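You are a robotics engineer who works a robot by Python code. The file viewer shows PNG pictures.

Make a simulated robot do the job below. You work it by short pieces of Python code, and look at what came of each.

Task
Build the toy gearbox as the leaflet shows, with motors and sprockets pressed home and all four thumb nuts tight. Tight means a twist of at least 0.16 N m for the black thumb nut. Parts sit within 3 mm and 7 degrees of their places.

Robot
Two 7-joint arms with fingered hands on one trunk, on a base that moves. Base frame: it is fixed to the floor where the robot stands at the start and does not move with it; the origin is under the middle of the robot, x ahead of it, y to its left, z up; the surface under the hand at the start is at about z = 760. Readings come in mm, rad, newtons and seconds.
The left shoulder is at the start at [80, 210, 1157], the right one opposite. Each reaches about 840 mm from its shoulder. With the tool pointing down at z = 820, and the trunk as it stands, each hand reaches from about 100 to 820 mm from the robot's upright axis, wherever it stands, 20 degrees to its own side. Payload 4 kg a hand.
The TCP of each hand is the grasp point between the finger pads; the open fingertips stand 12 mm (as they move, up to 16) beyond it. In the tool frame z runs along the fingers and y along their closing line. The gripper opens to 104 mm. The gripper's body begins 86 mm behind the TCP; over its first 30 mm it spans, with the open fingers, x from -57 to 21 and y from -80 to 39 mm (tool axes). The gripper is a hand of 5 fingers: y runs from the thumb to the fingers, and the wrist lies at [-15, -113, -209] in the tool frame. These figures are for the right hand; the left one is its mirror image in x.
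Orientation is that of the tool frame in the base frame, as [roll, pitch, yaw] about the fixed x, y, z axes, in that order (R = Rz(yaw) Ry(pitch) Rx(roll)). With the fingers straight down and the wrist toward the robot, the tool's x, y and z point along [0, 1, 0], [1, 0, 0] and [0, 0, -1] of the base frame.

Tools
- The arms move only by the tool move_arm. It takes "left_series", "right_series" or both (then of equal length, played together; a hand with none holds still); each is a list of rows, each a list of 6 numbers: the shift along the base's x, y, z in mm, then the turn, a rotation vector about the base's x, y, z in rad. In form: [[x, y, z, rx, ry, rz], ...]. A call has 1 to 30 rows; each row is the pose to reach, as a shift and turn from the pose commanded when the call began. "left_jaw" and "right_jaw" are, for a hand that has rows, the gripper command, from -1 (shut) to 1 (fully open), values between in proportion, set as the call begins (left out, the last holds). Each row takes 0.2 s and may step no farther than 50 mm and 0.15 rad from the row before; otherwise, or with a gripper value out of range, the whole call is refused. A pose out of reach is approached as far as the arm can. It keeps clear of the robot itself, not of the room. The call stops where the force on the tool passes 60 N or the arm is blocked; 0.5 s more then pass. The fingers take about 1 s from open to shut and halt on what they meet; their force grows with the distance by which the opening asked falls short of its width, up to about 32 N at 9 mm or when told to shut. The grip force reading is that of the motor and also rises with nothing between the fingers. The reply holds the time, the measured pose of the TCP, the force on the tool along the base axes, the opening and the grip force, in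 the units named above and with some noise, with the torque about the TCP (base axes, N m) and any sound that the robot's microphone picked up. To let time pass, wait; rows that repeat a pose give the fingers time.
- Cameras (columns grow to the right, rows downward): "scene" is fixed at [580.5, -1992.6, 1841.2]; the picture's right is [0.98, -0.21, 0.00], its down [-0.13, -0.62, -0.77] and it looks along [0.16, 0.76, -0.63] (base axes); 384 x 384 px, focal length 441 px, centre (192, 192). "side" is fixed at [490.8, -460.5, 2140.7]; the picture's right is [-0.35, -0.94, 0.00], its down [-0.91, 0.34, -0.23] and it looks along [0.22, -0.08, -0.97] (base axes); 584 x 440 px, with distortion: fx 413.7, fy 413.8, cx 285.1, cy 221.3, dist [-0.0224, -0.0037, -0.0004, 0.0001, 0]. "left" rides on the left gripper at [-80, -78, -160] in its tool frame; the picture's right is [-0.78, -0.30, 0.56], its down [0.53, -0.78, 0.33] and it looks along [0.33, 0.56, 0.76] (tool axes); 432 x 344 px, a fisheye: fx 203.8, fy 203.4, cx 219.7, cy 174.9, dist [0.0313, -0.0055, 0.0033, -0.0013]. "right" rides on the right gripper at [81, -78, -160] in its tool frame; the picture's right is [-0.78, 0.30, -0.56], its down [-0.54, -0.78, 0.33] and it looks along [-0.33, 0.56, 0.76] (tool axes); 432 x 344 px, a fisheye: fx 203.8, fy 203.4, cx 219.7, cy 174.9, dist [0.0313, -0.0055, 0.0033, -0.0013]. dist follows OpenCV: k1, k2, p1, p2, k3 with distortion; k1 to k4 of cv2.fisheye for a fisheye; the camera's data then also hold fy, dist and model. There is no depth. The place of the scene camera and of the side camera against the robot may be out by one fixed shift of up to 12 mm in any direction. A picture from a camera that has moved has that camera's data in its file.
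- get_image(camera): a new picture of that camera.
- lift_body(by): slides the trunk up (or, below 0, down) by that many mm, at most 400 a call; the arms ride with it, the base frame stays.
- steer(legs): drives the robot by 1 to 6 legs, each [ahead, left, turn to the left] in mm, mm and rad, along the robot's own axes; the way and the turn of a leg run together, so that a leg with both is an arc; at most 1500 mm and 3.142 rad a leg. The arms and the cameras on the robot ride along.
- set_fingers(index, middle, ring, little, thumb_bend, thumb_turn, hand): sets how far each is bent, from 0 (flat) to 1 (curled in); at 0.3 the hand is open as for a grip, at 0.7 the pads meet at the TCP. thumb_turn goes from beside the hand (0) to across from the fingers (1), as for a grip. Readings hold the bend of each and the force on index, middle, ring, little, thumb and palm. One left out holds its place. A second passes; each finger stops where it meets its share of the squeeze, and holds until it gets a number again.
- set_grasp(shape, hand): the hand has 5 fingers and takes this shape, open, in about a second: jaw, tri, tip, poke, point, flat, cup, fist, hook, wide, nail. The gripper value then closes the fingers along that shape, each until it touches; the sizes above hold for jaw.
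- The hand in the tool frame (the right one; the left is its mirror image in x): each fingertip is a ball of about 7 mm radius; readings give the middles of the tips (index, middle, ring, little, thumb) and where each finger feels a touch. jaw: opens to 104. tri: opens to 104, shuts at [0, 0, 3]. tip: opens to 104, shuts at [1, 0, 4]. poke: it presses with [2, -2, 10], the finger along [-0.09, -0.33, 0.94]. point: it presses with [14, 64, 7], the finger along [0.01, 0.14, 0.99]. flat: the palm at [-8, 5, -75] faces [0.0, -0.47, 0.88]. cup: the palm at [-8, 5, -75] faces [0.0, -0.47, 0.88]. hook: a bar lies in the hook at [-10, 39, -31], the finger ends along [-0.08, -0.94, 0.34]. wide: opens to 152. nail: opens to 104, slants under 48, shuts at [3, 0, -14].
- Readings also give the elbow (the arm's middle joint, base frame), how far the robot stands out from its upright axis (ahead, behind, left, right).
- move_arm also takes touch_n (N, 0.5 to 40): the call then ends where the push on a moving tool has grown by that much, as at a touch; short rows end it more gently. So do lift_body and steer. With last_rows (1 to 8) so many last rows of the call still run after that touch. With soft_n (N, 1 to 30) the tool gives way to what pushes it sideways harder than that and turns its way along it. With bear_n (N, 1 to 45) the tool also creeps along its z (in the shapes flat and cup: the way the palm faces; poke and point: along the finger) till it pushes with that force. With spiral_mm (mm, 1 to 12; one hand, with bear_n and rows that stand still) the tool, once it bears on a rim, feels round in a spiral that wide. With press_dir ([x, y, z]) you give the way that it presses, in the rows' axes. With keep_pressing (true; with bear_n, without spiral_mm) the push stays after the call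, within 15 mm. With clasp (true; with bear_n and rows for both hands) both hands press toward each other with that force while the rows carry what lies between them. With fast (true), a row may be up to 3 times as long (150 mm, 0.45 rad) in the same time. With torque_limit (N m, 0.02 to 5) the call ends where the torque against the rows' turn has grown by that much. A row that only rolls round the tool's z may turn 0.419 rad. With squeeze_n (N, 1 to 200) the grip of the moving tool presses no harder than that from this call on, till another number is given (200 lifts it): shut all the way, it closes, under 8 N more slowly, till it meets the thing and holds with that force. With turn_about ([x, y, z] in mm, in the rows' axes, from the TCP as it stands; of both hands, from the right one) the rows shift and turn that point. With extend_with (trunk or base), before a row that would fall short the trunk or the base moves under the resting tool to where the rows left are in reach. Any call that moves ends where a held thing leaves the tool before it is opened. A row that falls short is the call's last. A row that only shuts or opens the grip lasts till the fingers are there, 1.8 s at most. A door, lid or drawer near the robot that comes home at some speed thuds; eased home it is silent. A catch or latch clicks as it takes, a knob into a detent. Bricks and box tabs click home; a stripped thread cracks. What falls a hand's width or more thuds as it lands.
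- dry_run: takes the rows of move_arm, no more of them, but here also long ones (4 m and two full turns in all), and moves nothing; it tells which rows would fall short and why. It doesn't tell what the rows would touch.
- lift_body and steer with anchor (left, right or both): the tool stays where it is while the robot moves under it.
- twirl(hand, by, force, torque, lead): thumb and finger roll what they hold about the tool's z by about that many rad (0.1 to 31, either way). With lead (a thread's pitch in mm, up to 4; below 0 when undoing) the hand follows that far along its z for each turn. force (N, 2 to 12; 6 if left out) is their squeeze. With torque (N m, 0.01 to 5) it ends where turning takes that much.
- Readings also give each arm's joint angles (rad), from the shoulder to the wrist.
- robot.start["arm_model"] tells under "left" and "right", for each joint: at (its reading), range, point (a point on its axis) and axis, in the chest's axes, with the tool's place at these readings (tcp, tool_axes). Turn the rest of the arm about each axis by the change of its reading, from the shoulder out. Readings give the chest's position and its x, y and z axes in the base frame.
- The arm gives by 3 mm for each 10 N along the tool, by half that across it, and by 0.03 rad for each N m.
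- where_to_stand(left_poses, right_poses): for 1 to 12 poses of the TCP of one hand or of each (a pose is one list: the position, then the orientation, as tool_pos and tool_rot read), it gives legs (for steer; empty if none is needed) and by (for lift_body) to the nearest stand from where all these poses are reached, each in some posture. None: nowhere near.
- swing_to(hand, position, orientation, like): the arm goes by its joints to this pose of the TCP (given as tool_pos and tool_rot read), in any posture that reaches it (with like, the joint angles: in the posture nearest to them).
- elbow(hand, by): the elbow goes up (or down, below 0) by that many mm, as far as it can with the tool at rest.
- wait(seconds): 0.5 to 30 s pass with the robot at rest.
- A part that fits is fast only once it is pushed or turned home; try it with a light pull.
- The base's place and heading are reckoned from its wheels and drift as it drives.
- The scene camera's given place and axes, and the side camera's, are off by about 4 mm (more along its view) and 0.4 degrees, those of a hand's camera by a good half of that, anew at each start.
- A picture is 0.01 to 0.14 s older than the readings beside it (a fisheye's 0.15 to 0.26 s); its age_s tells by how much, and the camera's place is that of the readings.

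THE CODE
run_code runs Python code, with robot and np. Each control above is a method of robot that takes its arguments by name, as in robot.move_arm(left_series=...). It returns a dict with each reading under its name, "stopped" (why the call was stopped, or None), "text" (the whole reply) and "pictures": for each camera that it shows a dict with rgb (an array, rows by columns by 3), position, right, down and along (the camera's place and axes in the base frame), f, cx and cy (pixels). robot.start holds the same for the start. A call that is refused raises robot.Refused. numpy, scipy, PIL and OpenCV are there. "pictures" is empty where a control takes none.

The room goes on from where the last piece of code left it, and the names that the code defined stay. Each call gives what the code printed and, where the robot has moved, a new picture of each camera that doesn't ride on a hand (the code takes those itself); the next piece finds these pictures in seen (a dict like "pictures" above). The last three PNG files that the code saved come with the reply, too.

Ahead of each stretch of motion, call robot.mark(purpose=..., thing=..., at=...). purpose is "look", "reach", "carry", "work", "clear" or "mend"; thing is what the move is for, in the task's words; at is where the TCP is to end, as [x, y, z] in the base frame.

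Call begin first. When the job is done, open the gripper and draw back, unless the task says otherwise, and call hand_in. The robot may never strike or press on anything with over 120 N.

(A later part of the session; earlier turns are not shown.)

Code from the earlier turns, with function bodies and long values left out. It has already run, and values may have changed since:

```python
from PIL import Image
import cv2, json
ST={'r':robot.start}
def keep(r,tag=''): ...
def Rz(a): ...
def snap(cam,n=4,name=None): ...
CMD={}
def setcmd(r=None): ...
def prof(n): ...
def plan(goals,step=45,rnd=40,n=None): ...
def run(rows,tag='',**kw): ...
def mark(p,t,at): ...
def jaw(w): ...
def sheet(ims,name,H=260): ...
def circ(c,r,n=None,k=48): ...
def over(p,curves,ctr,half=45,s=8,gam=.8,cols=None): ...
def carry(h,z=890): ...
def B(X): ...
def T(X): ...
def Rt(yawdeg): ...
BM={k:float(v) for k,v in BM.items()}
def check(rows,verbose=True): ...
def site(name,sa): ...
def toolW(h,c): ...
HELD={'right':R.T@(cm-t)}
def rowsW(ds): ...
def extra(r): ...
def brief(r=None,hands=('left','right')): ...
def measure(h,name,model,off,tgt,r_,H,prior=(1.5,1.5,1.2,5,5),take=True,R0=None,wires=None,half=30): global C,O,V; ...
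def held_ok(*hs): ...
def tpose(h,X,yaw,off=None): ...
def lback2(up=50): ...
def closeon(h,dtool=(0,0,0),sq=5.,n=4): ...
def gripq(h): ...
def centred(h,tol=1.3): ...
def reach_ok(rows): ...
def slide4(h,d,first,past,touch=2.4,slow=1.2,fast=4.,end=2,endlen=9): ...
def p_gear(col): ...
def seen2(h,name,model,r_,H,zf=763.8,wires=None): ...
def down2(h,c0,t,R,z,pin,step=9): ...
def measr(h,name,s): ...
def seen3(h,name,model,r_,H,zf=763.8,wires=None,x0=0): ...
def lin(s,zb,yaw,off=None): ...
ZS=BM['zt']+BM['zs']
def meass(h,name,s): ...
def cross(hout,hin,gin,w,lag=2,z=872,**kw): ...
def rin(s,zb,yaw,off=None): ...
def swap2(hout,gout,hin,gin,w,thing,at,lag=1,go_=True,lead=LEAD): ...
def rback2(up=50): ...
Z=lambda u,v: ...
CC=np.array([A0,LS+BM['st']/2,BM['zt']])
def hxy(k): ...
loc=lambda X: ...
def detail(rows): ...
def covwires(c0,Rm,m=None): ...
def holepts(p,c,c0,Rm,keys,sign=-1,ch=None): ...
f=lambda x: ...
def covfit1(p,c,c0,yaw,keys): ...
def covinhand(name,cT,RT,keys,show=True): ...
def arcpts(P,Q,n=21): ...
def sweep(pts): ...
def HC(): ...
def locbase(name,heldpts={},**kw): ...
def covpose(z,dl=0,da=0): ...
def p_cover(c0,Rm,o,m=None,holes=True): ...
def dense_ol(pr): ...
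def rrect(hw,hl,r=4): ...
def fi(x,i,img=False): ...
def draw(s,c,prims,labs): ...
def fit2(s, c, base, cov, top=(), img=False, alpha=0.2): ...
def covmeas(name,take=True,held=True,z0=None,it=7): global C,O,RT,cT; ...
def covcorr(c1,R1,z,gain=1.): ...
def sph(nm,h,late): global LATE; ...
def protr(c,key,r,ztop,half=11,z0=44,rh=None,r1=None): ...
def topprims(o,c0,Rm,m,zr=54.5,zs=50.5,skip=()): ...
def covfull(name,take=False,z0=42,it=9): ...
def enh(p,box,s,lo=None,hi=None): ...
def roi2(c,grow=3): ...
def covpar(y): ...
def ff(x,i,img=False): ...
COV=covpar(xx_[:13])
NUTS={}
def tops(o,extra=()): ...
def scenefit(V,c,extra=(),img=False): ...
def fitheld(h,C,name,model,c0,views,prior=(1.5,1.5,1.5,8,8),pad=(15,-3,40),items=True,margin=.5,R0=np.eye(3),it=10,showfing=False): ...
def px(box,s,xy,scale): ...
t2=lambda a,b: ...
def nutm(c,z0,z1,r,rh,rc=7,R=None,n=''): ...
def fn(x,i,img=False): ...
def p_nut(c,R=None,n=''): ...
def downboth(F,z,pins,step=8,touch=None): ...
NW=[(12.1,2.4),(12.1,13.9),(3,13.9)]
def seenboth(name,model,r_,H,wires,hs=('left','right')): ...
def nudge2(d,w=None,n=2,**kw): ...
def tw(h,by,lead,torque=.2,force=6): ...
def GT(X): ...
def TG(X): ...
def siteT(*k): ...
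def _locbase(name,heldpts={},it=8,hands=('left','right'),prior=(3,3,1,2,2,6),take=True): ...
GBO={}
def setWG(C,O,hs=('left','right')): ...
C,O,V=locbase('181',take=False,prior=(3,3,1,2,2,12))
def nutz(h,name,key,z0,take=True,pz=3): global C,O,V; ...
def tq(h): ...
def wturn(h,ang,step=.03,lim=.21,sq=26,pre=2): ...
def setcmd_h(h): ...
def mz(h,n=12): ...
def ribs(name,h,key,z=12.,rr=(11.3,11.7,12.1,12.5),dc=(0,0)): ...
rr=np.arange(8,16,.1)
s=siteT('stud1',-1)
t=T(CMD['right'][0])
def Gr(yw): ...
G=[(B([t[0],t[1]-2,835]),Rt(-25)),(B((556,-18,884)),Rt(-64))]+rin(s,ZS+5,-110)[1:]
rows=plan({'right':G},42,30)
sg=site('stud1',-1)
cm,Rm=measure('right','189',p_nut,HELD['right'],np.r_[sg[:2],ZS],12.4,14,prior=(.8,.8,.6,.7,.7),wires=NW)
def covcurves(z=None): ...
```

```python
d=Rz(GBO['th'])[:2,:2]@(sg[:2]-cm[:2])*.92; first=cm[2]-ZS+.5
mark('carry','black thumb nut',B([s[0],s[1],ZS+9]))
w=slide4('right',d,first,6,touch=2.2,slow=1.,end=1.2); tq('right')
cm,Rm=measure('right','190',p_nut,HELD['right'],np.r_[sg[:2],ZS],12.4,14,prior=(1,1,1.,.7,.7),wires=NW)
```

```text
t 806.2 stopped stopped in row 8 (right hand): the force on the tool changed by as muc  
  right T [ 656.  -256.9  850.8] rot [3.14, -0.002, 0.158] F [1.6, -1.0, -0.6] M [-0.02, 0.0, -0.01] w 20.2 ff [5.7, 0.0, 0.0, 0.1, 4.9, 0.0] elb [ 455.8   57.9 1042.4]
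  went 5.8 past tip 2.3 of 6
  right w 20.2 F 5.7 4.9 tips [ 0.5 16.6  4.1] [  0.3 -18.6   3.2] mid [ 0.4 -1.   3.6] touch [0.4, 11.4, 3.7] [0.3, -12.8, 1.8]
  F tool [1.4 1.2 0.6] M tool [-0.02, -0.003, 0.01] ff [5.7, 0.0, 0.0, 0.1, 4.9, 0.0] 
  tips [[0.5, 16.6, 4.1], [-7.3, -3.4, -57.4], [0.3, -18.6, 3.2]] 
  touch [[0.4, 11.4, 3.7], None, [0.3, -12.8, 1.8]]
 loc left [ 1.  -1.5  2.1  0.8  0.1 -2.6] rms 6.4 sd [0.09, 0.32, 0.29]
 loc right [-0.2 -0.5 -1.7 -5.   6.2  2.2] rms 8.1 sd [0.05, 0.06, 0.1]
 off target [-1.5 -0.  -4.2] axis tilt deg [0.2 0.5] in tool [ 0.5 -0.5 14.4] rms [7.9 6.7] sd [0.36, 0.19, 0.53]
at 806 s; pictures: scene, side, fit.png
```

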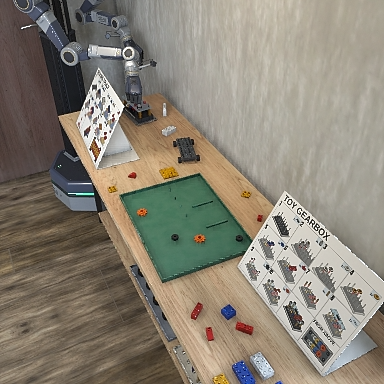

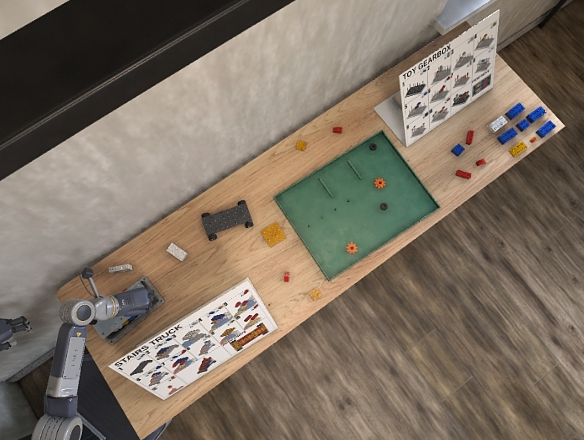

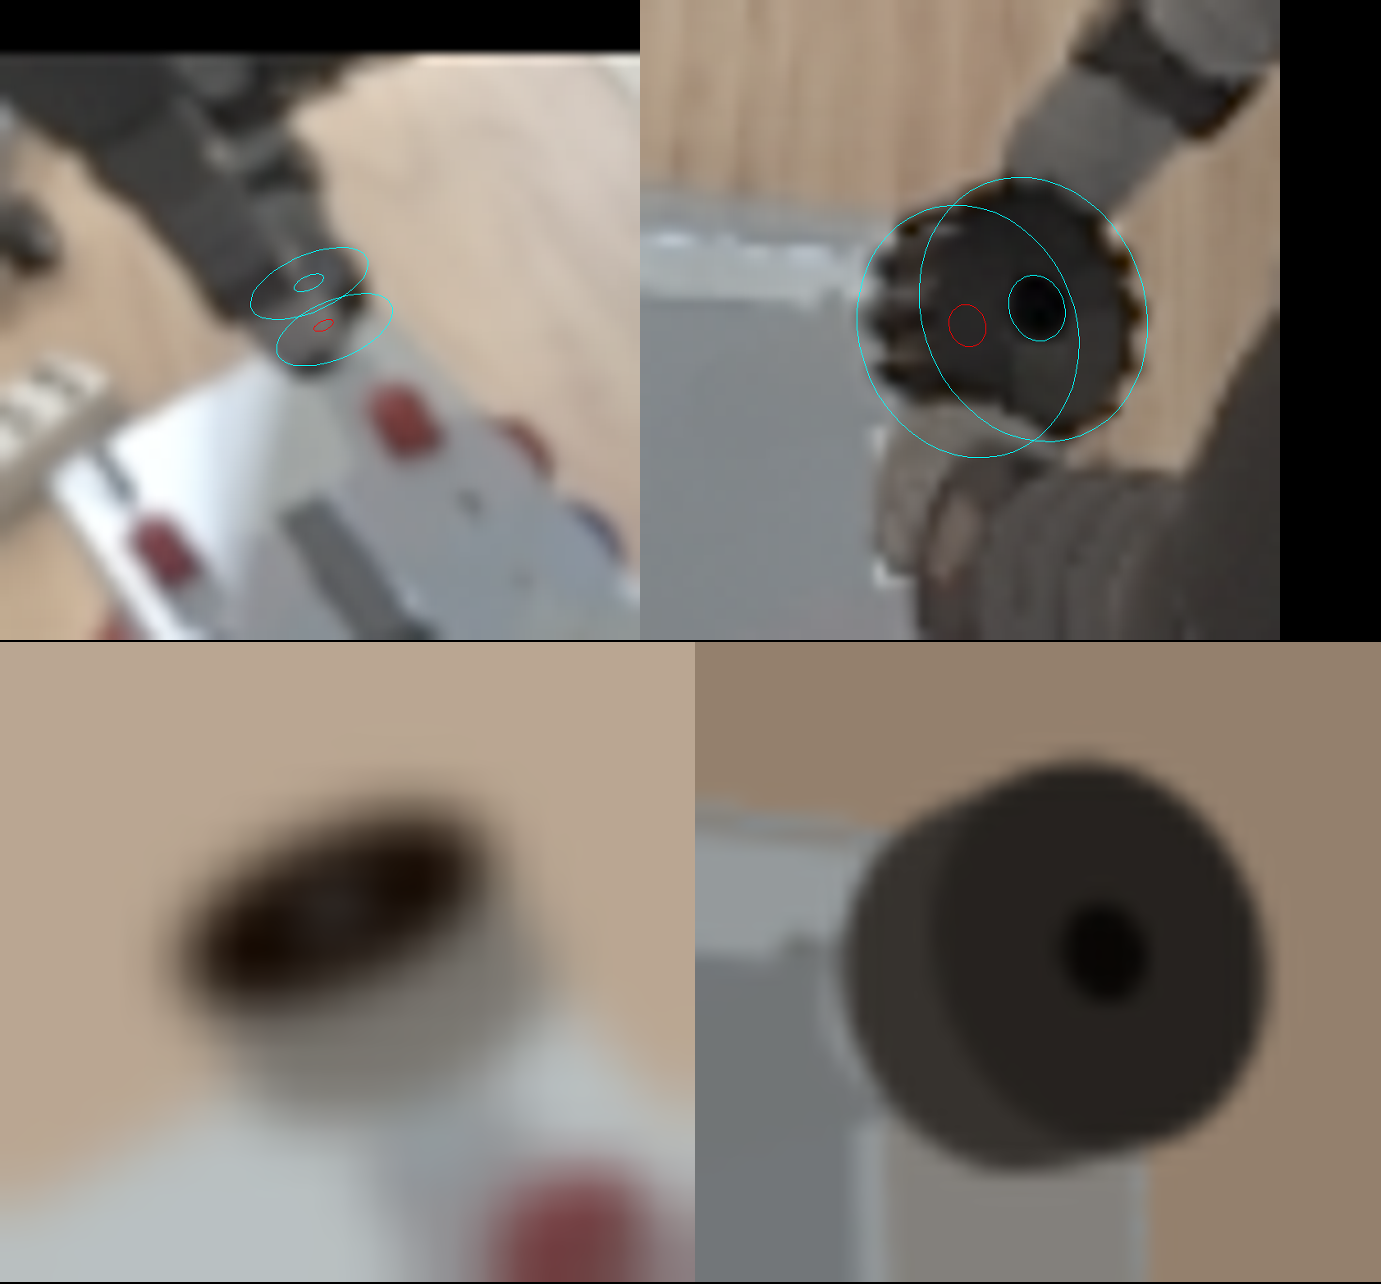

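```python
mark('work','black thumb nut',CMD['right'][0]-[0,0,1])
z0=T(ST['r']['right_tool_pos'])[2]
dl=CMD['right'][1]@np.array([.5,.4,0])
r=run({'right':[np.r_[dl*k,0,0,-.2*k] for k in(.1,.3,.55,.8,1,1)]},bear_n=2.5); brief(hands=('right',)); tq('right'); print(z0-T(r['right_tool_pos'])[2])
cm,o=nutz('right','191',('stud1',-1),836,pz=2)
```

```text
t 807.7 stopped   
  right T [ 654.8 -257.3  849.1] rot [3.14, -0.002, -0.042] F [2.1, -1.1, 4.1] M [-0.01, 0.0, -0.01] w 21.0 ff [6.5, 0.0, 0.0, 0.0, 5.3, 0.1] elb [ 473.6   44.5 1056.5]
  F tool [ 2.2  1.  -4.1] M tool [-0.01, 0.0, 0.01] ff [6.5, 0.0, 0.0, 0.0, 5.3, 0.1] 
  tips [[0.5, 16.6, 4.1], [-7.3, -3.4, -57.4], [-0.5, -19.0, 3.0]] 
  touch [[0.1, 11.3, 4.1], None, [0.2, -12.8, 2.7]]
1.6999999999999318
 loc left [ 1.1 -1.2  2.5 -2.1  1.9 -1. ] rms 6.4 sd [0.09, 0.24, 0.25]
 loc right [ 0.1 -0.9 -1.7 -6.2  8.3  8.7] rms 7.1 sd [0.07, 0.06, 0.13]
 nut [-0.6 -0.4  3.2] in tool [ 0.3 -0.8 12.9] rms [7.5 6.6] sd [0.29, 0.17, 0.42]
at 808 s; pictures: scene, side, fit.png
```

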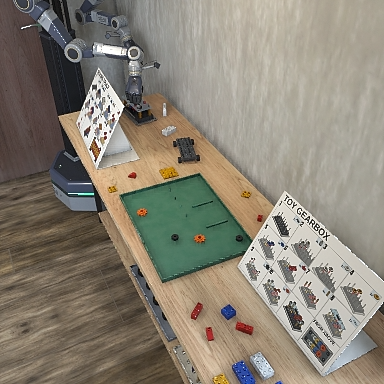

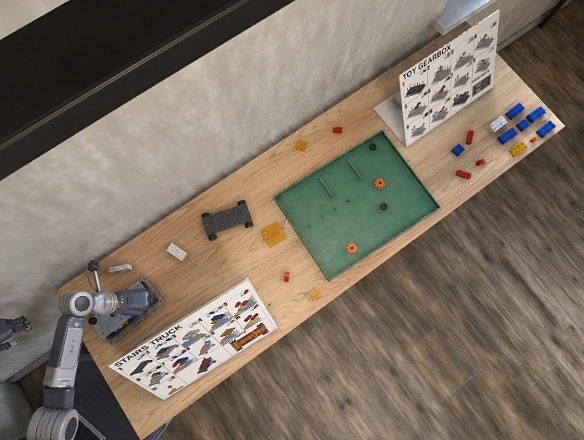

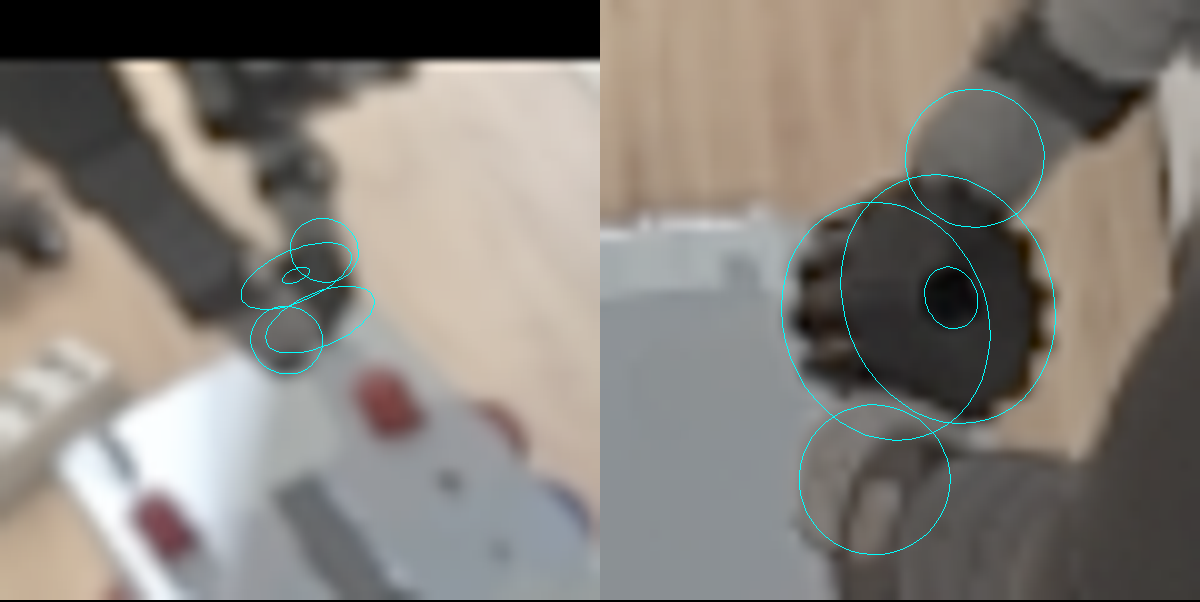

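```python
def tw(h,by,lead,torque=None,force=6):
    z0=T(ST['r'][h+'_tool_pos'])[2]; t0=ST['r']['time']
    r=keep(robot.twirl(hand=h,by=by,force=force,lead=lead,**({'torque':torque} if torque else {})),'twirl'); setcmd(); brief(hands=(h,)); extra(r); gripq(h); print('  sank',round(z0-T(r[h+'_tool_pos'])[2],2),'took',round(r['time']-t0,1)); return r
mark('work','black thumb nut',CMD['right'][0]-[0,0,2])
r=tw('right',12.6,.6)
cm,o=nutz('right','192',('stud1',-1),833,pz=2)
```

```text
t 843.7 stopped   
  right T [ 654.5 -257.5  846.5] rot [3.14, 0.002, -0.042] F [0.5, 1.1, -0.3] M [0.02, 0.0, -0.02] w 29.2 ff [0.0, 0.0, 0.0, 0.1, 0.0, 0.0] elb [ 470.3   49.  1055.4]
['stops so far: 1', 'fingers rolled: 12.584', 'strokes: 18']
  right w 29.2 F 0.0 0.0 tips [ 7.  18.1  4.1] [ -7.9 -21.6   3.6] mid [-0.5 -1.8  3.8] touch None None
  sank 2.6 took 36.0
 loc left [ 1.1 -1.4  2.4 -2.  -1.5 -0.2] rms 6.3 sd [0.09, 0.28, 0.26]
 loc right [ 0.2 -0.4 -1.2 -8.3 10.8  4.7] rms 7.1 sd [0.06, 0.06, 0.14]
 nut [-1.5 -0.9 -0.6] in tool [ 0.4  0.5 14.6] rms [8.6 7.6] sd [0.3, 0.1, 0.42]
at 844 s; pictures: scene, side, fit.png
```

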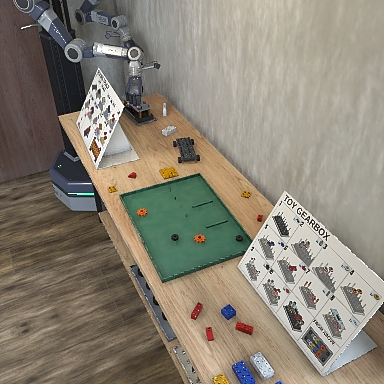

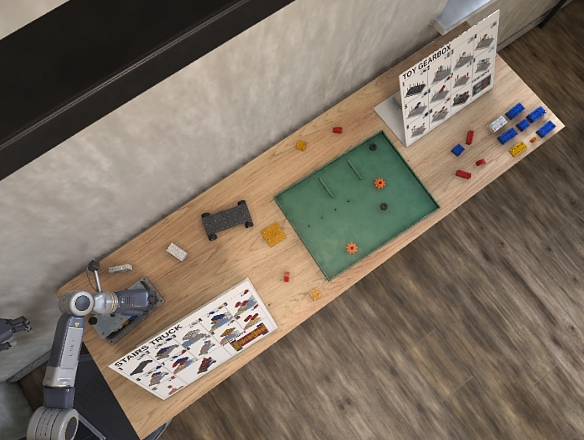

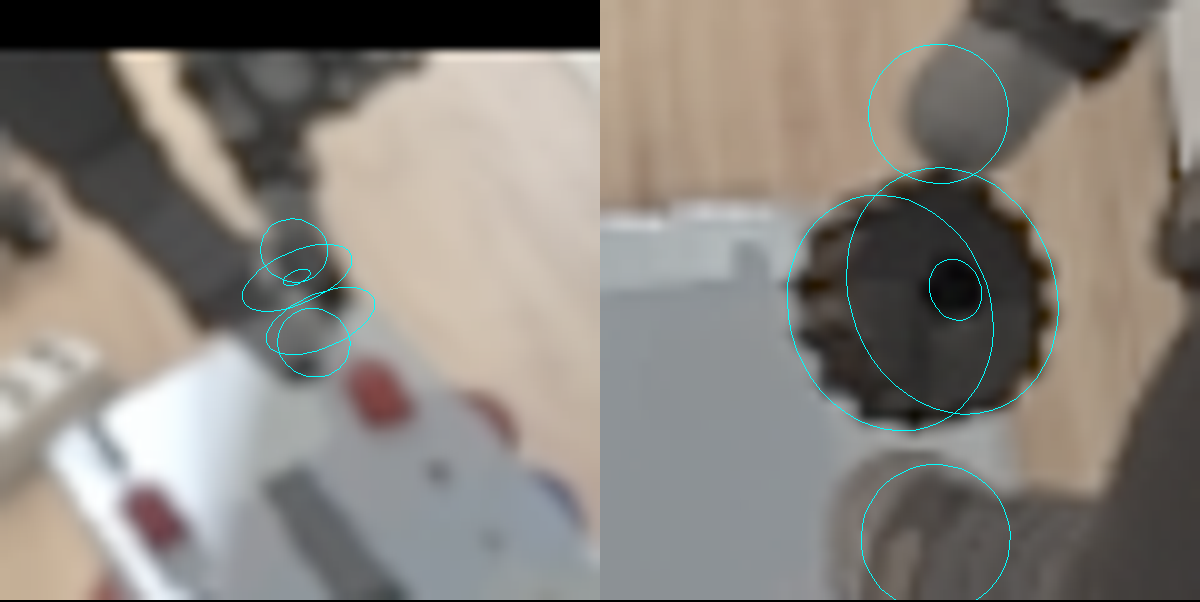

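```python
r=tw('right',8,.2)
cm,o=nutz('right','193',('stud1',-1),832,pz=2)
```

```text
t 864.3 stopped it turns too hard, or the strokes slip, at about 0.10 N m  
  right T [ 654.7 -257.5  846.7] rot [3.138, 0.002, -0.042] F [0.1, -0.6, -0.6] M [0.02, -0.01, 0.02] w 28.8 ff [0.1, 0.1, 0.0, 0.1, 0.0, 0.0] elb [ 470.3   49.  1055.4]
['stops so far: 1', 'fingers rolled: 6.789', 'strokes: 9', 'stopped: it turns too hard, or the strokes slip, at about 0.10 N m']
  right w 28.8 F 0.1 0.0 tips [ 0.4 20.7  3.8] [  0.  -22.2   3.1] mid [ 0.2 -0.8  3.5] touch None None
  sank -0.2 took 20.6
 loc left [ 1.1 -1.8  1.7 -1.3 -0.4 -1.2] rms 6.4 sd [0.09, 0.22, 0.23]
 loc right [ 0.3 -0.5 -1.1 -9.9 10.9  6.8] rms 6.9 sd [0.07, 0.06, 0.11]
 nut [-0.3 -0.7 -0.2] in tool [ 0.7 -0.2 14.8] rms [7.6 7.1] sd [0.27, 0.12, 0.37]
at 864 s; pictures: scene, side, fit.png
```

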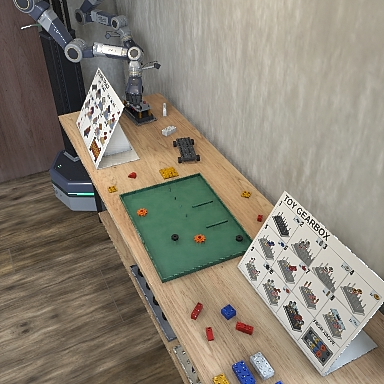

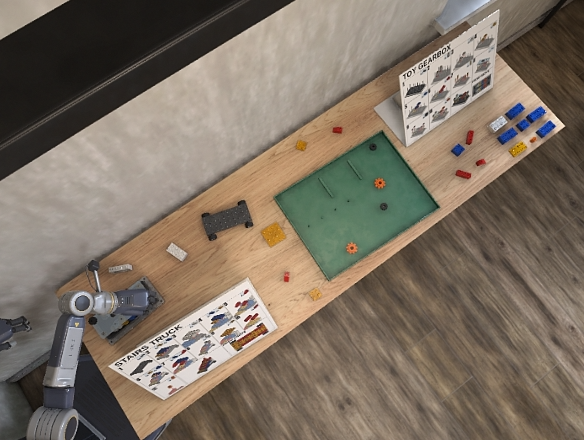

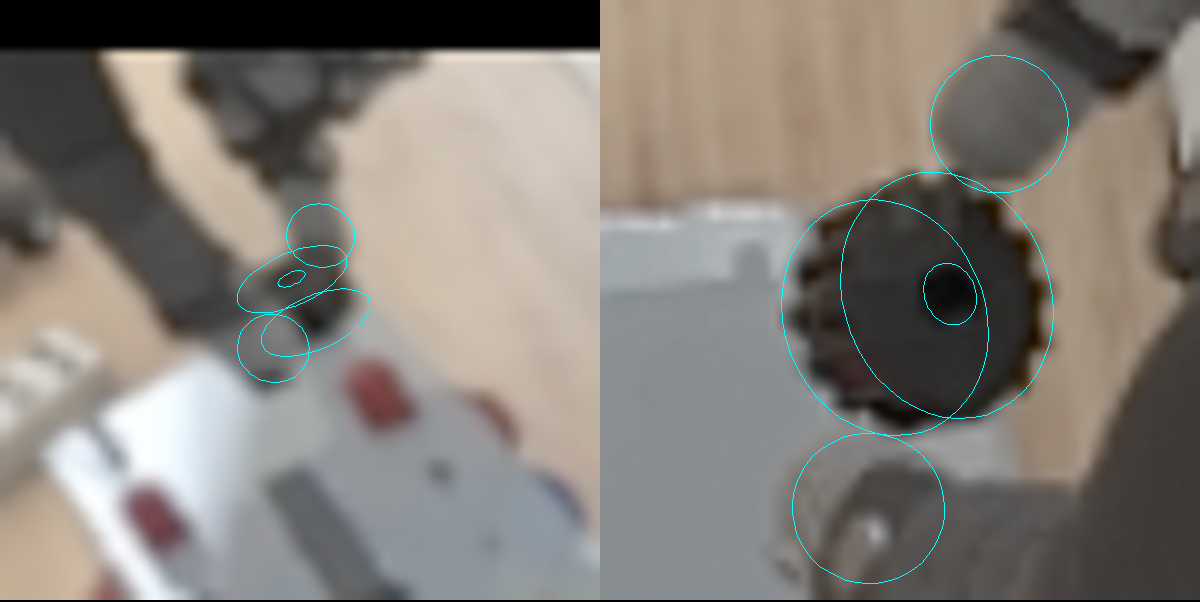

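```python
NUTS['stud1',-1]=832.4-BM['zt']
t,R=CMD['right']; nt=T(t+R@np.array([o[0],o[1],0]))
G=[(t+[0,0,10],R),tpose('right',[nt[0],nt[1],864],-94,(-.5,.4,0))]
rows=plan({'right':G},30,8); check(rows); print(len(rows['right'])); assert reach_ok(rows)
mark('work','black thumb nut',G[-1][0]); r=run(rows); brief(hands=('right',))
r=keep(robot.set_grasp(shape='tri',hand='right')); print(r['right_fingertips'],r['right_finger forces'])
cm,o=nutz('right','194',('stud1',-1),832.2,pz=.5)
```

```text
right leaf/wall/table [ 34.   90.1 213.6] ik 0.0 elbow [ 434.3   62.6 1028.6]
arm-arm 137
9
t 866.4 stopped   
  right T [ 657.9 -257.6  864.5] rot [3.141, 0.001, 0.431] F [1.2, -0.6, -0.3] M [0.01, 0.0, 0.03] w 30.1 ff [0.1, 0.1, 0.0, 0.0, 0.0, 0.0] elb [ 433.4   63.5 1027.8]
[[8.3, 56.9, 3.1], [-9.4, 55.2, 4.2], [-25.6, -6.7, -54.7], [-37.6, -8.2, -61.4], [0.1, -59.0, 1.7]] [0.0, 0.0, 0.1, 0.0, 0.1, 0.0]
 loc left [ 1.1 -1.4  1.9  0.6  0.7 -4.1] rms 6.5 sd [0.08, 0.23, 0.22]
 loc right [-0.  -0.4 -1.3 -5.8  8.4 -2.8] rms 7.0 sd [0.05, 0.06, 0.13]
 nut [-0.5 -0.9 -0.4] in tool [ 0.2  0.7 31.6] rms [6.9 7.8] sd [0.21, 0.16, 0.34]
at 867 s; pictures: scene, side, fit.png
```

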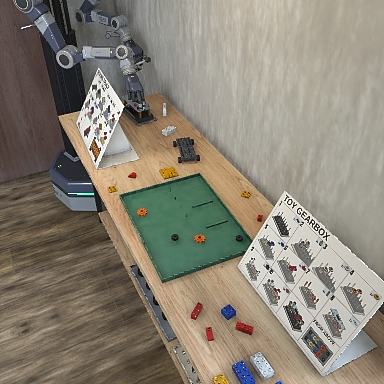

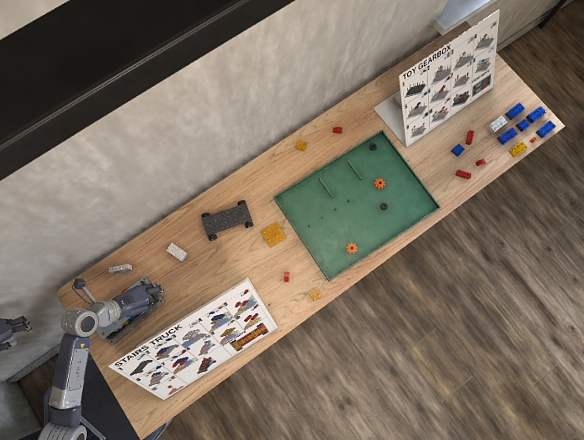

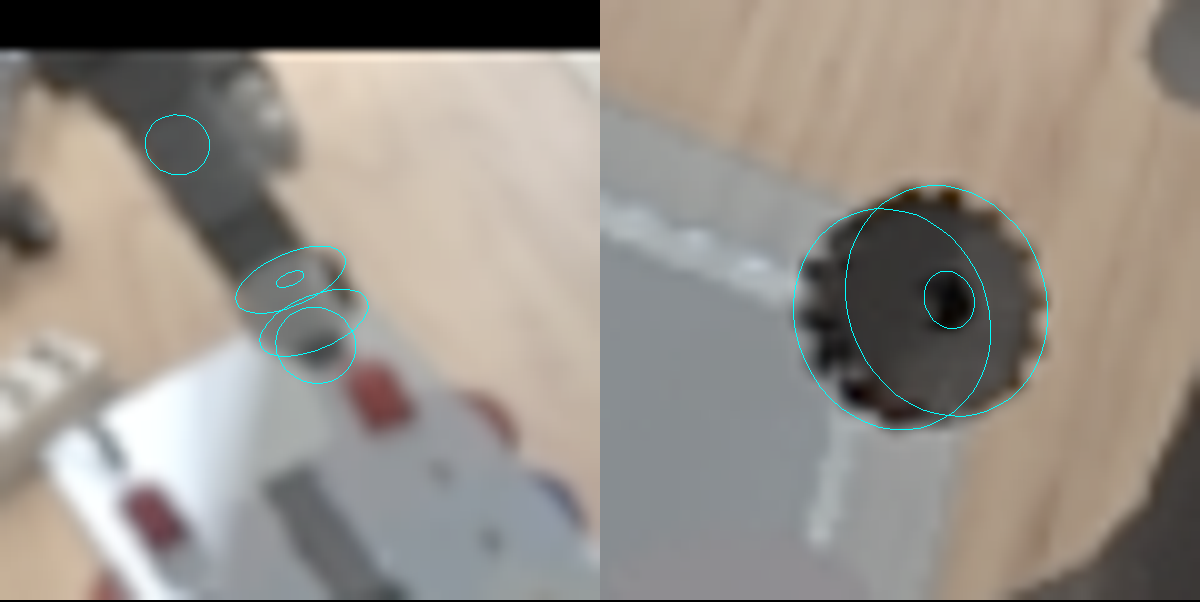

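```python
def tridown(h,o,zt_=13.6,w=32):
    d=CMD[h][1]@(o-[.5*(1 if h=='left' else -1),.6,zt_]); print(d)
    rows=[np.r_[d[:2]*min(1,k*3+.3),d[2]*k,0,0,0] for k in(.02,.08,.2,.42,.7,.9,1)]
    r=run({h:rows},**{h+'_jaw':jaw(w)}); brief(hands=(h,)); print([r[h+'_fingertips'][i] for i in(0,1,4)],r.get(h+'_touch')); return r
r=tridown('right',o)
cm,o=nutz('right','195',('stud1',-1),832.2,pz=.5)
```

```text
[  0.7   0.2 -18. ]
t 870.2 stopped   
  right T [ 656.3 -256.9  847.4] rot [-3.14, 0.0, 0.429] F [-0.1, -0.5, 0.1] M [0.02, -0.01, -0.04] w 33.5 ff [0.1, 0.1, 0.0, 0.0, 0.1, 0.0] elb [ 431.7   65.  1028.8]
[[8.0, 23.0, 4.2], [-9.7, 22.9, 4.3], [0.1, -24.6, 2.8]] None
 loc left [ 1.2 -0.6  2.2  2.7 -2.9 -1.2] rms 6.6 sd [0.09, 0.23, 0.23]
 loc right [ 0.9 -1.4 -1.9 -5.9  6.8 -3.5] rms 7.4 sd [0.04, 0.05, 0.11]
 nut [-0.8 -0.8 -1.1] in tool [-0.4  0.6 14.4] rms [6.9 7.5] sd [0.19, 0.16, 0.31]
at 870 s; pictures: scene, side, fit.png
```

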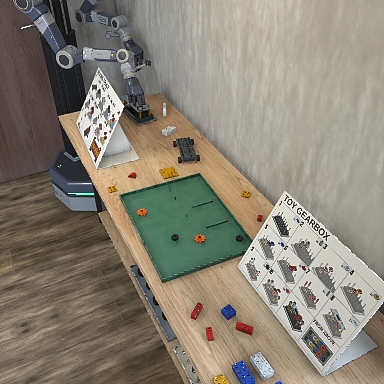

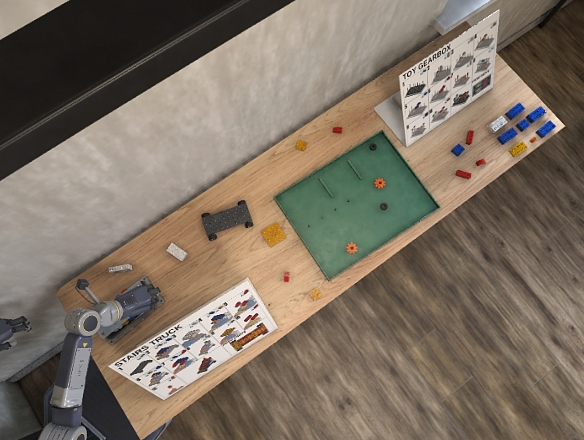

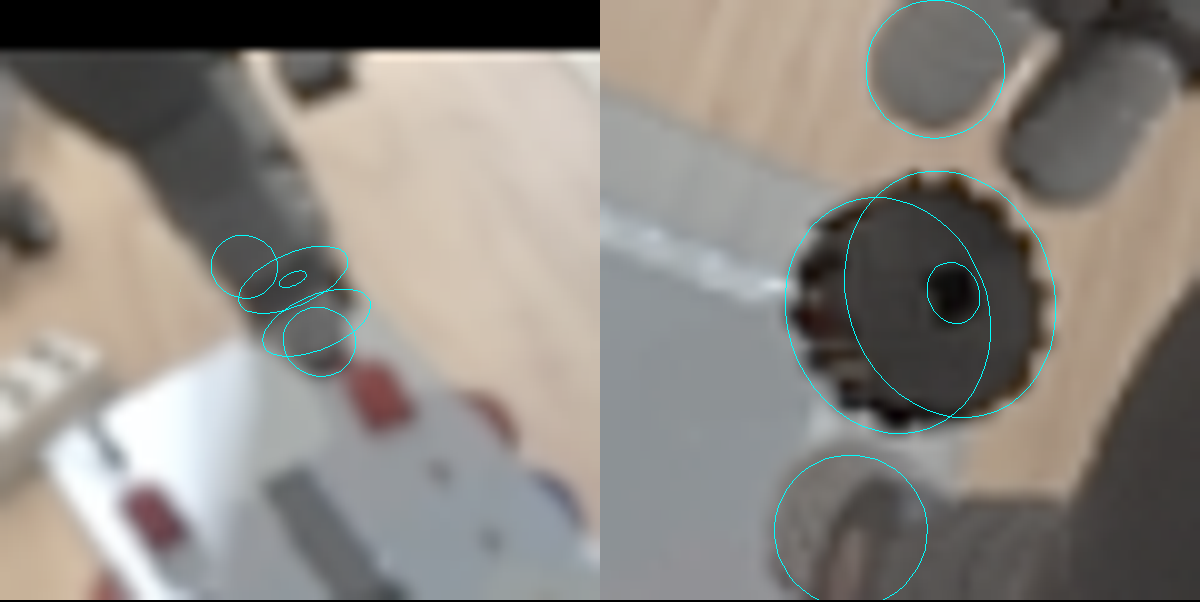

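```python
r=closeon('right',(0,0,1.6),sq=26,n=5); tq('right')
ff=r['right_finger forces']; assert min(ff[0],ff[1])>4 and ff[4]>12 and np.linalg.norm(r['right_force'][:2])<4.5
rows=[[0,0,0,0,0,-.06*(i+1)] for i in range(15)]; check({'right':np.array(rows)}); assert reach_ok({'right':rows})
r=wturn('right',.9,step=.06,lim=.22,pre=0)
cm,o=nutz('right','196',('stud1',-1),832.2,pz=.5)
```

```text
t 871.7 stopped   
  right T [ 656.6 -256.   845. ] rot [3.139, 0.003, 0.431] F [-0.3, 0.4, -0.6] M [-0.03, 0.01, 0.05] w 18.5 ff [7.6, 7.4, 0.0, 0.0, 15.7, 0.0] elb [ 432.    66.1 1025.6]
  F tool [-0.4 -0.1  0.2] M tool [-0.023, -0.021, -0.05] ff [7.6, 7.4, 0.0, 0.0, 15.7, 0.0] 
  tips [[9.3, 13.7, 2.7], [-9.2, 14.1, 2.9], [-0.6, -16.4, 1.8]] 
  touch [[5.7, 10.3, 3.0], [-7.4, 10.4, 3.5], [-0.4, -11.9, 2.0]]
right leaf/wall/table [ 33.   86.  215.6] ik 0.0 elbow [ 521.9    9.  1131.3]
arm-arm 135
t 875.9 stopped   
  right T [ 658.5 -257.8  844.4] rot [-3.141, 0.001, -0.462] F [1.9, -1.9, -0.7] M [0.02, 0.02, 0.18] w 15.6 ff [14.1, 13.3, 0.0, 0.0, 21.3, 0.0] elb [ 520.5   13.5 1120.7]
['stops so far: 1']
  F tool [2.5 0.9 0.7] M tool [0.009, -0.027, -0.18] ff [14.1, 13.3, 0.0, 0.0, 21.3, 0.0] 
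  tips [[8.1, 12.8, 3.2], [-9.1, 14.2, 3.0], [-0.1, -15.7, 2.3]] 
  touch [[6.3, 10.3, 3.1], [-7.9, 10.2, 2.3], [-1.6, -10.5, 2.0]]
  turned deg 51.4
 loc left [ 0.9 -2.2  1.5  0.1 -1.1 -3.2] rms 6.8 sd [0.09, 0.23, 0.22]
 loc right [-1.8  0.  -0.5 -0.8  3.8 17. ] rms 6.1 sd [0.06, 0.05, 0.09]
 nut [-0.4 -0.2  1.1] in tool [-1.7  0.5 10.3] rms [8.2 5.3] sd [0.29, 0.22, 0.33]
at 876 s; pictures: scene, side, fit.png
```

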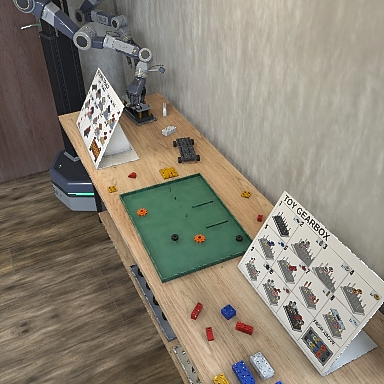

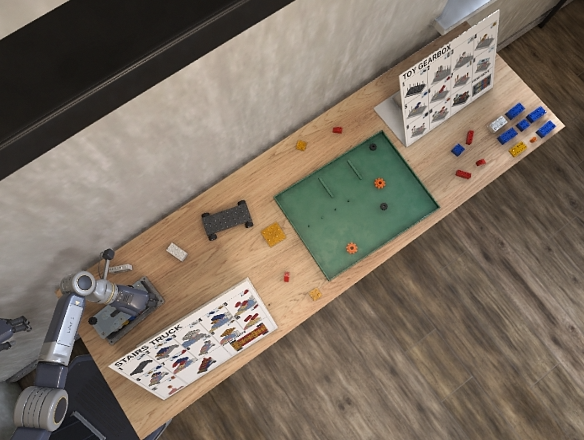

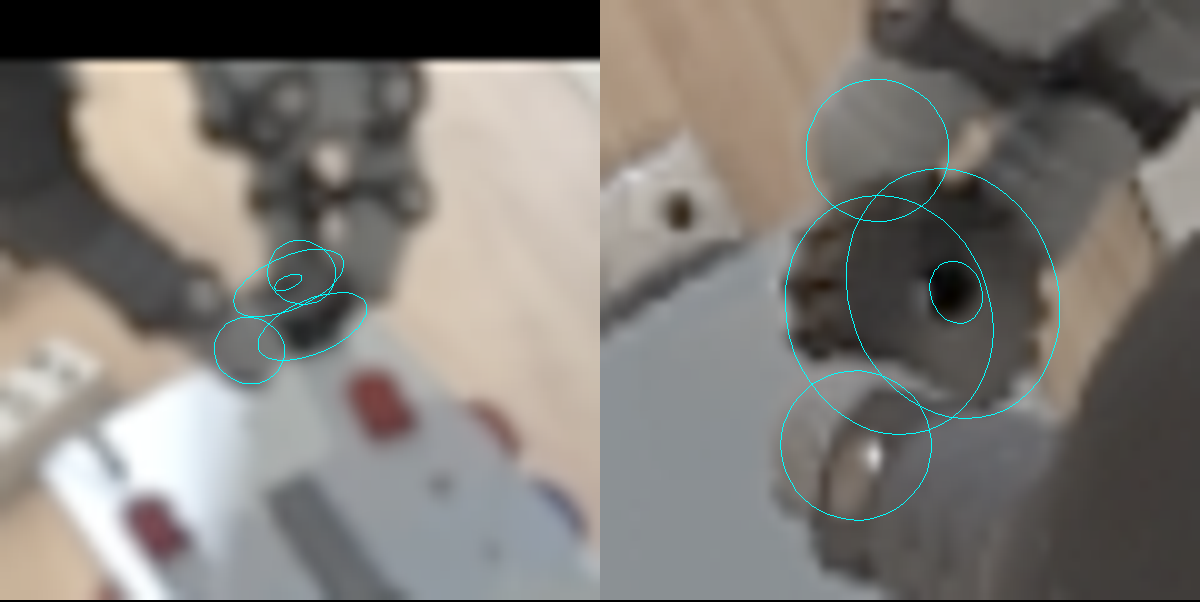

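```python
rows=[[0,0,0,0,0,-.04*(i+1)] for i in range(8)]; check({'right':np.array(rows)}); print(robot.dry_run(right_series=rows)['text']); print(ST['r']['right_joint angles'])
```

```text
right leaf/wall/table [ 87.4  69.3 250. ] ik 22.9 elbow [ 527.4   -2.5 1150.7]
arm-arm 151
right hand would fall short: row 4, 5, 6, 7, 8 (row 4: joint 4 at its end (1 is at the shoulder); short by 3.0 mm and 0.07 rad; the last pose is in reach with the trunk moved by -100.0 mm; with extend_with the robot looks for a place from which the rows are in reach)
right fingertips at the last pose, as now bent (base frame): [[530.0, 91.0, 841.0], [517.0, 102.0, 841.0], [519.0, 127.0, 910.0], [511.0, 136.0, 915.0], [545.0, 117.0, 842.0]]
[-0.599, 1.072, 0.07, 0.202, -0.688, -1.482, 1.953]
at 876 s; pictures: scene, side
```

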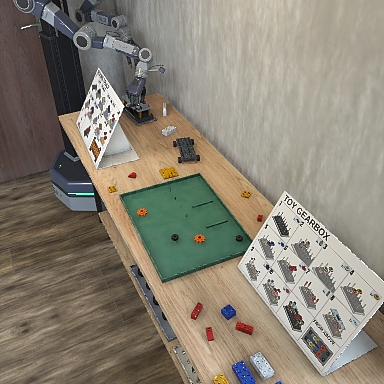

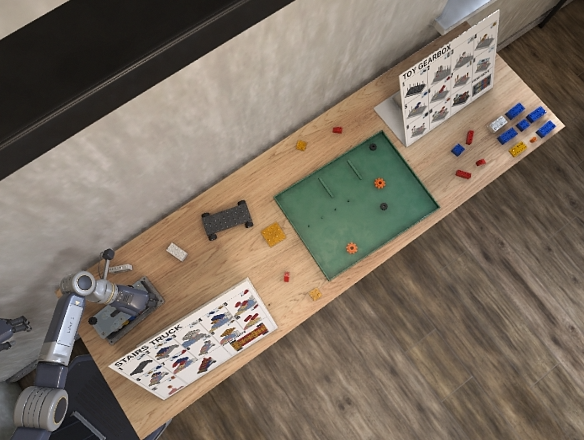

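```python
def regrip(h,back,dt=(0,0,0),w=29):
    d=CMD[h][1]@np.array(dt,float); n=int(np.ceil(back/.13))+1
    rows=[[0]*6]+[np.r_[d*k,0,0,back*k] for k in prof(n+1)]
    r=run({h:rows},**{h+'_jaw':jaw(w)}); brief(hands=(h,))
    r=closeon(h,sq=26,n=4); tq(h); ff=r[h+'_finger forces']; assert min(ff[0],ff[1])>4 and ff[4]>12 and np.linalg.norm(r[h+'_force'][:2])<4.5
regrip('right',.62,(.6,.3,-.6))
snap('left',5,'l197'); snap('right',5,'r197')
r=wturn('right',.6,step=.05,lim=.23,pre=0)
cm,o=nutz('right','198',('stud1',-1),832.2,pz=.5)
ims=[]
for n in('195','196','197','198'):
    P=ribs(n,'right',('stud1',-1),z=8,rr=rr); ims.append(cv2.resize((255*(P/255)**.6).clip(0,255).astype(np.uint8),None,fx=4,fy=2))
Image.fromarray(np.concatenate(ims,0)).save('fit2.png')
```

```text
t 878.6 stopped   
  right T [ 656.8 -258.2  846.5] rot [-3.139, 0.003, 0.153] F [-0.6, 0.6, -0.6] M [0.02, 0.0, 0.01] w 30.7 ff [0.0, 0.1, 0.0, 0.0, 0.0, 0.0] elb [ 457.1   56.5 1042.4]
t 880.1 stopped   
  right T [ 658.8 -257.7  845.4] rot [-3.139, 0.003, 0.153] F [1.5, 0.2, 0.3] M [0.05, 0.04, 0.02] w 15.1 ff [6.9, 9.5, 0.0, 0.1, 16.6, 0.1] elb [ 457.1   56.5 1042.4]
  F tool [ 0.5 -0.  -0.1] M tool [0.055, -0.032, -0.02] ff [6.9, 9.5, 0.0, 0.1, 16.6, 0.1] 
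  tips [[7.9, 13.2, 3.5], [-8.9, 14.7, 3.4], [0.7, -17.3, 2.7]] 
  touch [[5.6, 10.4, 2.8], [-8.4, 11.0, 4.6], [-0.5, -12.1, 2.6]]
t 883.9 stopped   
  right T [ 656.5 -258.   845.1] rot [-3.141, 0.001, -0.442] F [-1.6, 0.5, -0.5] M [0.01, -0.04, 0.2] w 13.4 ff [17.4, 14.2, 0.0, 0.0, 26.8, 0.0] elb [ 514.4   14.6 1118.7]
['stops so far: 1']
  F tool [-1.7  0.2  0.5] M tool [0.026, 0.032, -0.2] ff [17.4, 14.2, 0.0, 0.0, 26.8, 0.0] 
  tips [[8.5, 14.1, 3.7], [-8.9, 14.0, 3.8], [-2.1, -16.6, 3.1]] 
  touch [[5.8, 11.0, 3.5], [-6.5, 11.8, 3.8], [-1.5, -10.9, 2.4]]
  turned deg 34.4
 loc left [ 1.1 -1.1  2.2 -1.9  1.7 -0.9] rms 6.7 sd [0.08, 0.26, 0.24]
 loc right [ 0.7  0.3 -1.4  3.5 14.2  1.6] rms 6.1 sd [0.06, 0.05, 0.09]
 nut [-0.4 -0.2  0.8] in tool [ 0.2  0.7 10.5] rms [8.4 6.4] sd [0.27, 0.21, 0.33]
 loc left [ 1.1 -1.7  1.7 -0.3  1.6 -0.8] rms 6.6 sd [0.09, 0.28, 0.24]
 loc right [ 1.  -1.2 -1.2 -3.5  7.5 -1.2] rms 7.6 sd [0.04, 0.05, 0.11]
code280:12: RuntimeWarning: invalid value encountered in power
  P=ribs(n,'right',('stud1',-1),z=8,rr=rr); ims.append(cv2.resize((255*(P/255)**.6).clip(0,255).astype(np.uint8),None,fx=4,fy=2))
code280:12: RuntimeWarning: invalid value encountered in cast
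  P=ribs(n,'right',('stud1',-1),z=8,rr=rr); ims.append(cv2.resize((255*(P/255)**.6).clip(0,255).astype(np.uint8),None,fx=4,fy=2))
 loc left [ 1.1 -2.   1.7 -0.9 -2.2 -0.7] rms 6.9 sd [0.08, 0.24, 0.23]
 loc right [-1.1 -0.3  1.   0.6  2.4 14.6] rms 6.3 sd [0.07, 0.05, 0.1]
 loc left [ 0.9 -1.7  1.7 -1.4  0.  -1. ] rms 6.6 sd [0.09, 0.23, 0.23]
 loc right [-0.3 -0.5 -1.3 -4.2  8.1 -0.9] rms 8.0 sd [0.06, 0.05, 0.11]
 loc left [ 1.  -1.5  1.7 -0.8  3.6 -3.2] rms 6.8 sd [0.09, 0.22, 0.22]
 loc right [ 0.9  0.2 -1.4  1.2 13.   1.4] rms 6.2 sd [0.05, 0.05, 0.09]
at 884 s; pictures: scene, side, fit.png, fit2.png
```

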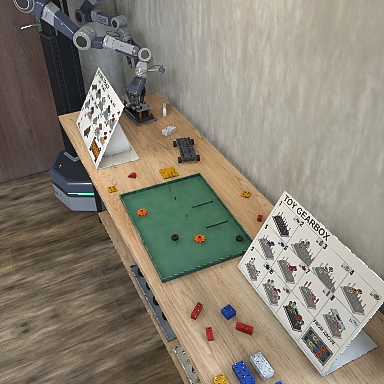

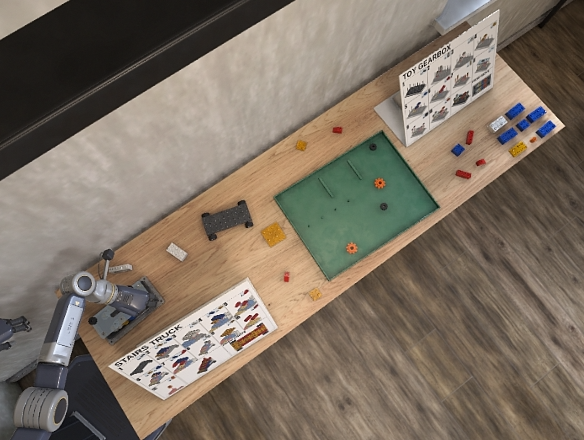

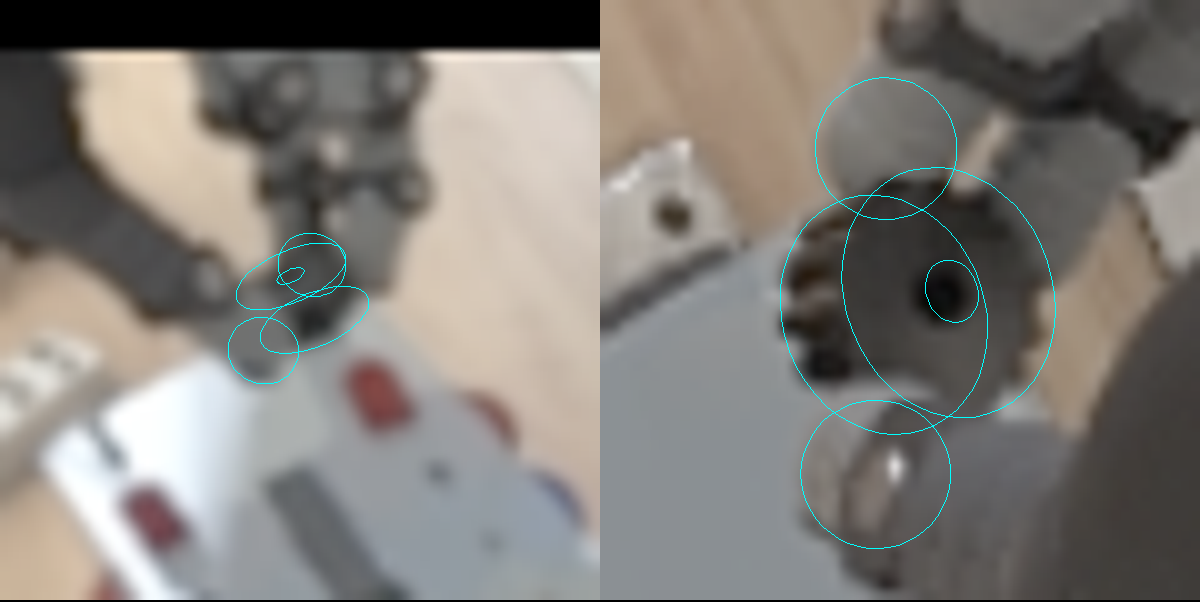

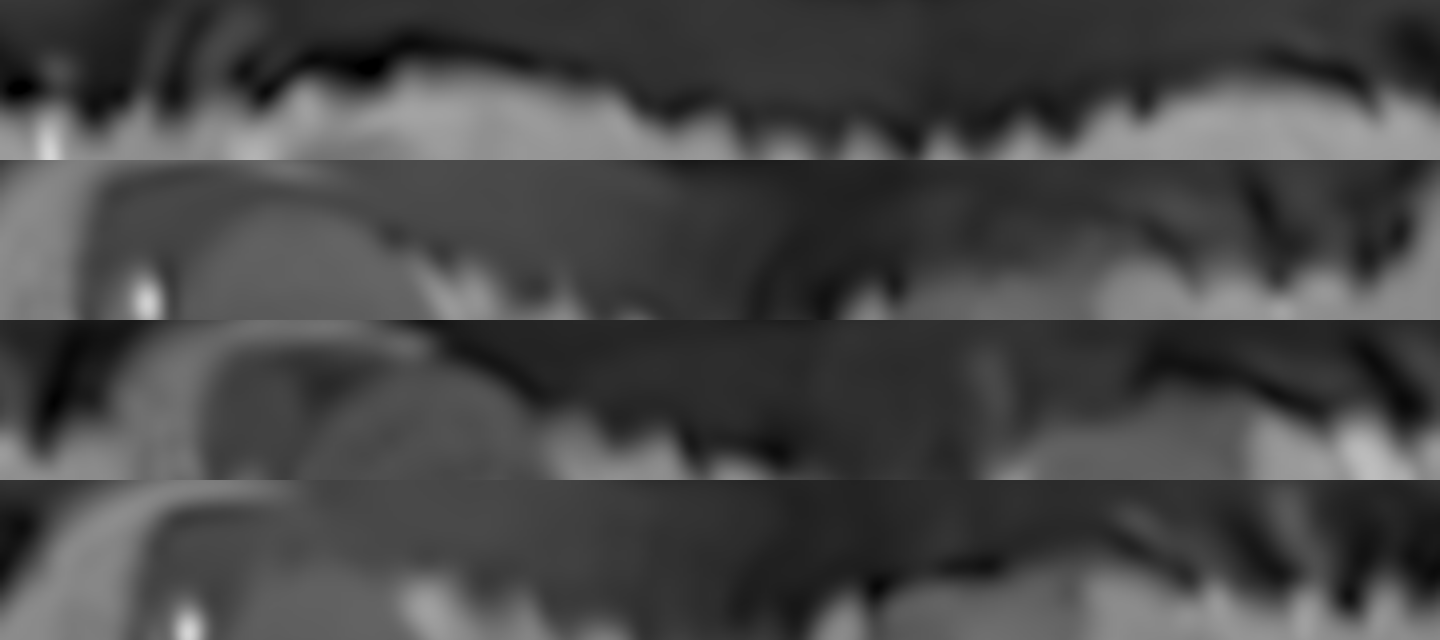

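```python
def mz(h,n=6):
    v=[ST['r'][h+'_wrist_torque'][2]]
    for i in range(n): v.append(keep(robot.wait(seconds=.5),'wait')[h+'_wrist_torque'][2])
    print('  Mz',v,'mean',round(np.mean(v),3)); return np.mean(v)
mz('right'); print([k for k in ST['r'] if 'mean' in k])
```

```text
Mz [0.2, 0.19, 0.2, 0.17, 0.18, 0.18, 0.16] mean 0.183
['left_mean force', 'right_mean force']
at 887 s; pictures: scene, side
```

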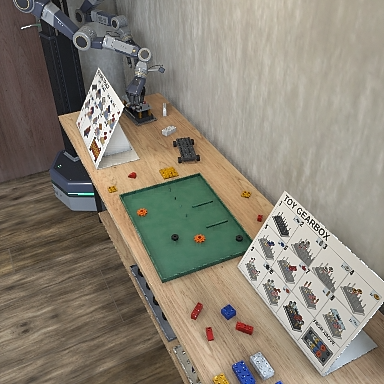

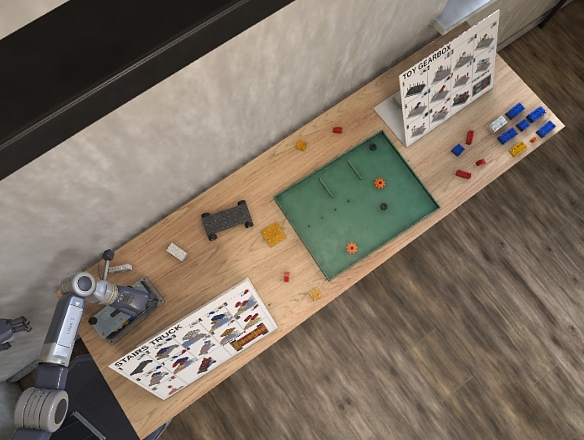

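```python
t=T(CMD['right'][0])
gr=[(B([t[0],t[1],872]),Rt(-138)),(B([t[0]-4,-85,895]),Rt(-108)),(B([556,-18,893]),Rt(-76)),carry('right')]
ra=plan({'right':gr},45,25); ra['right']=np.r_[rowsW(((0,0,0),(0,0,.3),(0,0,1),(0,0,2.5))),ra['right'][ra['right'][:,2]>2.6]]; print(len(ra['right'])); check(ra); assert reach_ok(ra)
mark('clear','black thumb nut',gr[-1][0]); r=run(ra,right_jaw=jaw(36)); brief()
C,O,V=locbase('199'); setWG(C,O)
sheet([over(C['right'],[],CC+[0,0,30],half=62,s=7,gam=.6),over(C['left'],[],CC+[0,0,30],half=62,s=7,gam=.6)],'fit.png',760)
```

```text
20
right leaf/wall/table [ 41.   86.4 169.3] ik 0.0 elbow [ 134.7  306.9 1090.2]
arm-arm 47
t 893.5 stopped   
  left T [774.2  97.4 887.4] rot [-3.139, 0.001, 0.775] F [0.2, 0.2, 0.6] M [0.02, 0.0, 0.01] w 39.6 ff [0.0, 0.0, 0.0, 0.0, 0.0, 0.1] elb [ 655.6  490.6 1075.7]
  right T [392.7 -11.7 890.6] rot [3.141, -0.005, 0.775] F [0.4, 0.7, 1.1] M [0.02, 0.0, -0.02] w 36.7 ff [0.1, 0.0, 0.0, 0.1, 0.0, 0.0] elb [ 139.3  312.8 1092.3]
 loc left [ -1.7   1.5  -0.1  -1.9  -1.1 -25. ] rms 8.3 sd [0.19, 0.54, 0.45]
 loc right [0. 0. 0. 0. 0. 0.] rms 9.0 sd [0.27, 0.3, 0.29]
 gearbox moved [-1.3  2.5  0. ] deg 4.38
at 894 s; pictures: scene, side, fit.png
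```

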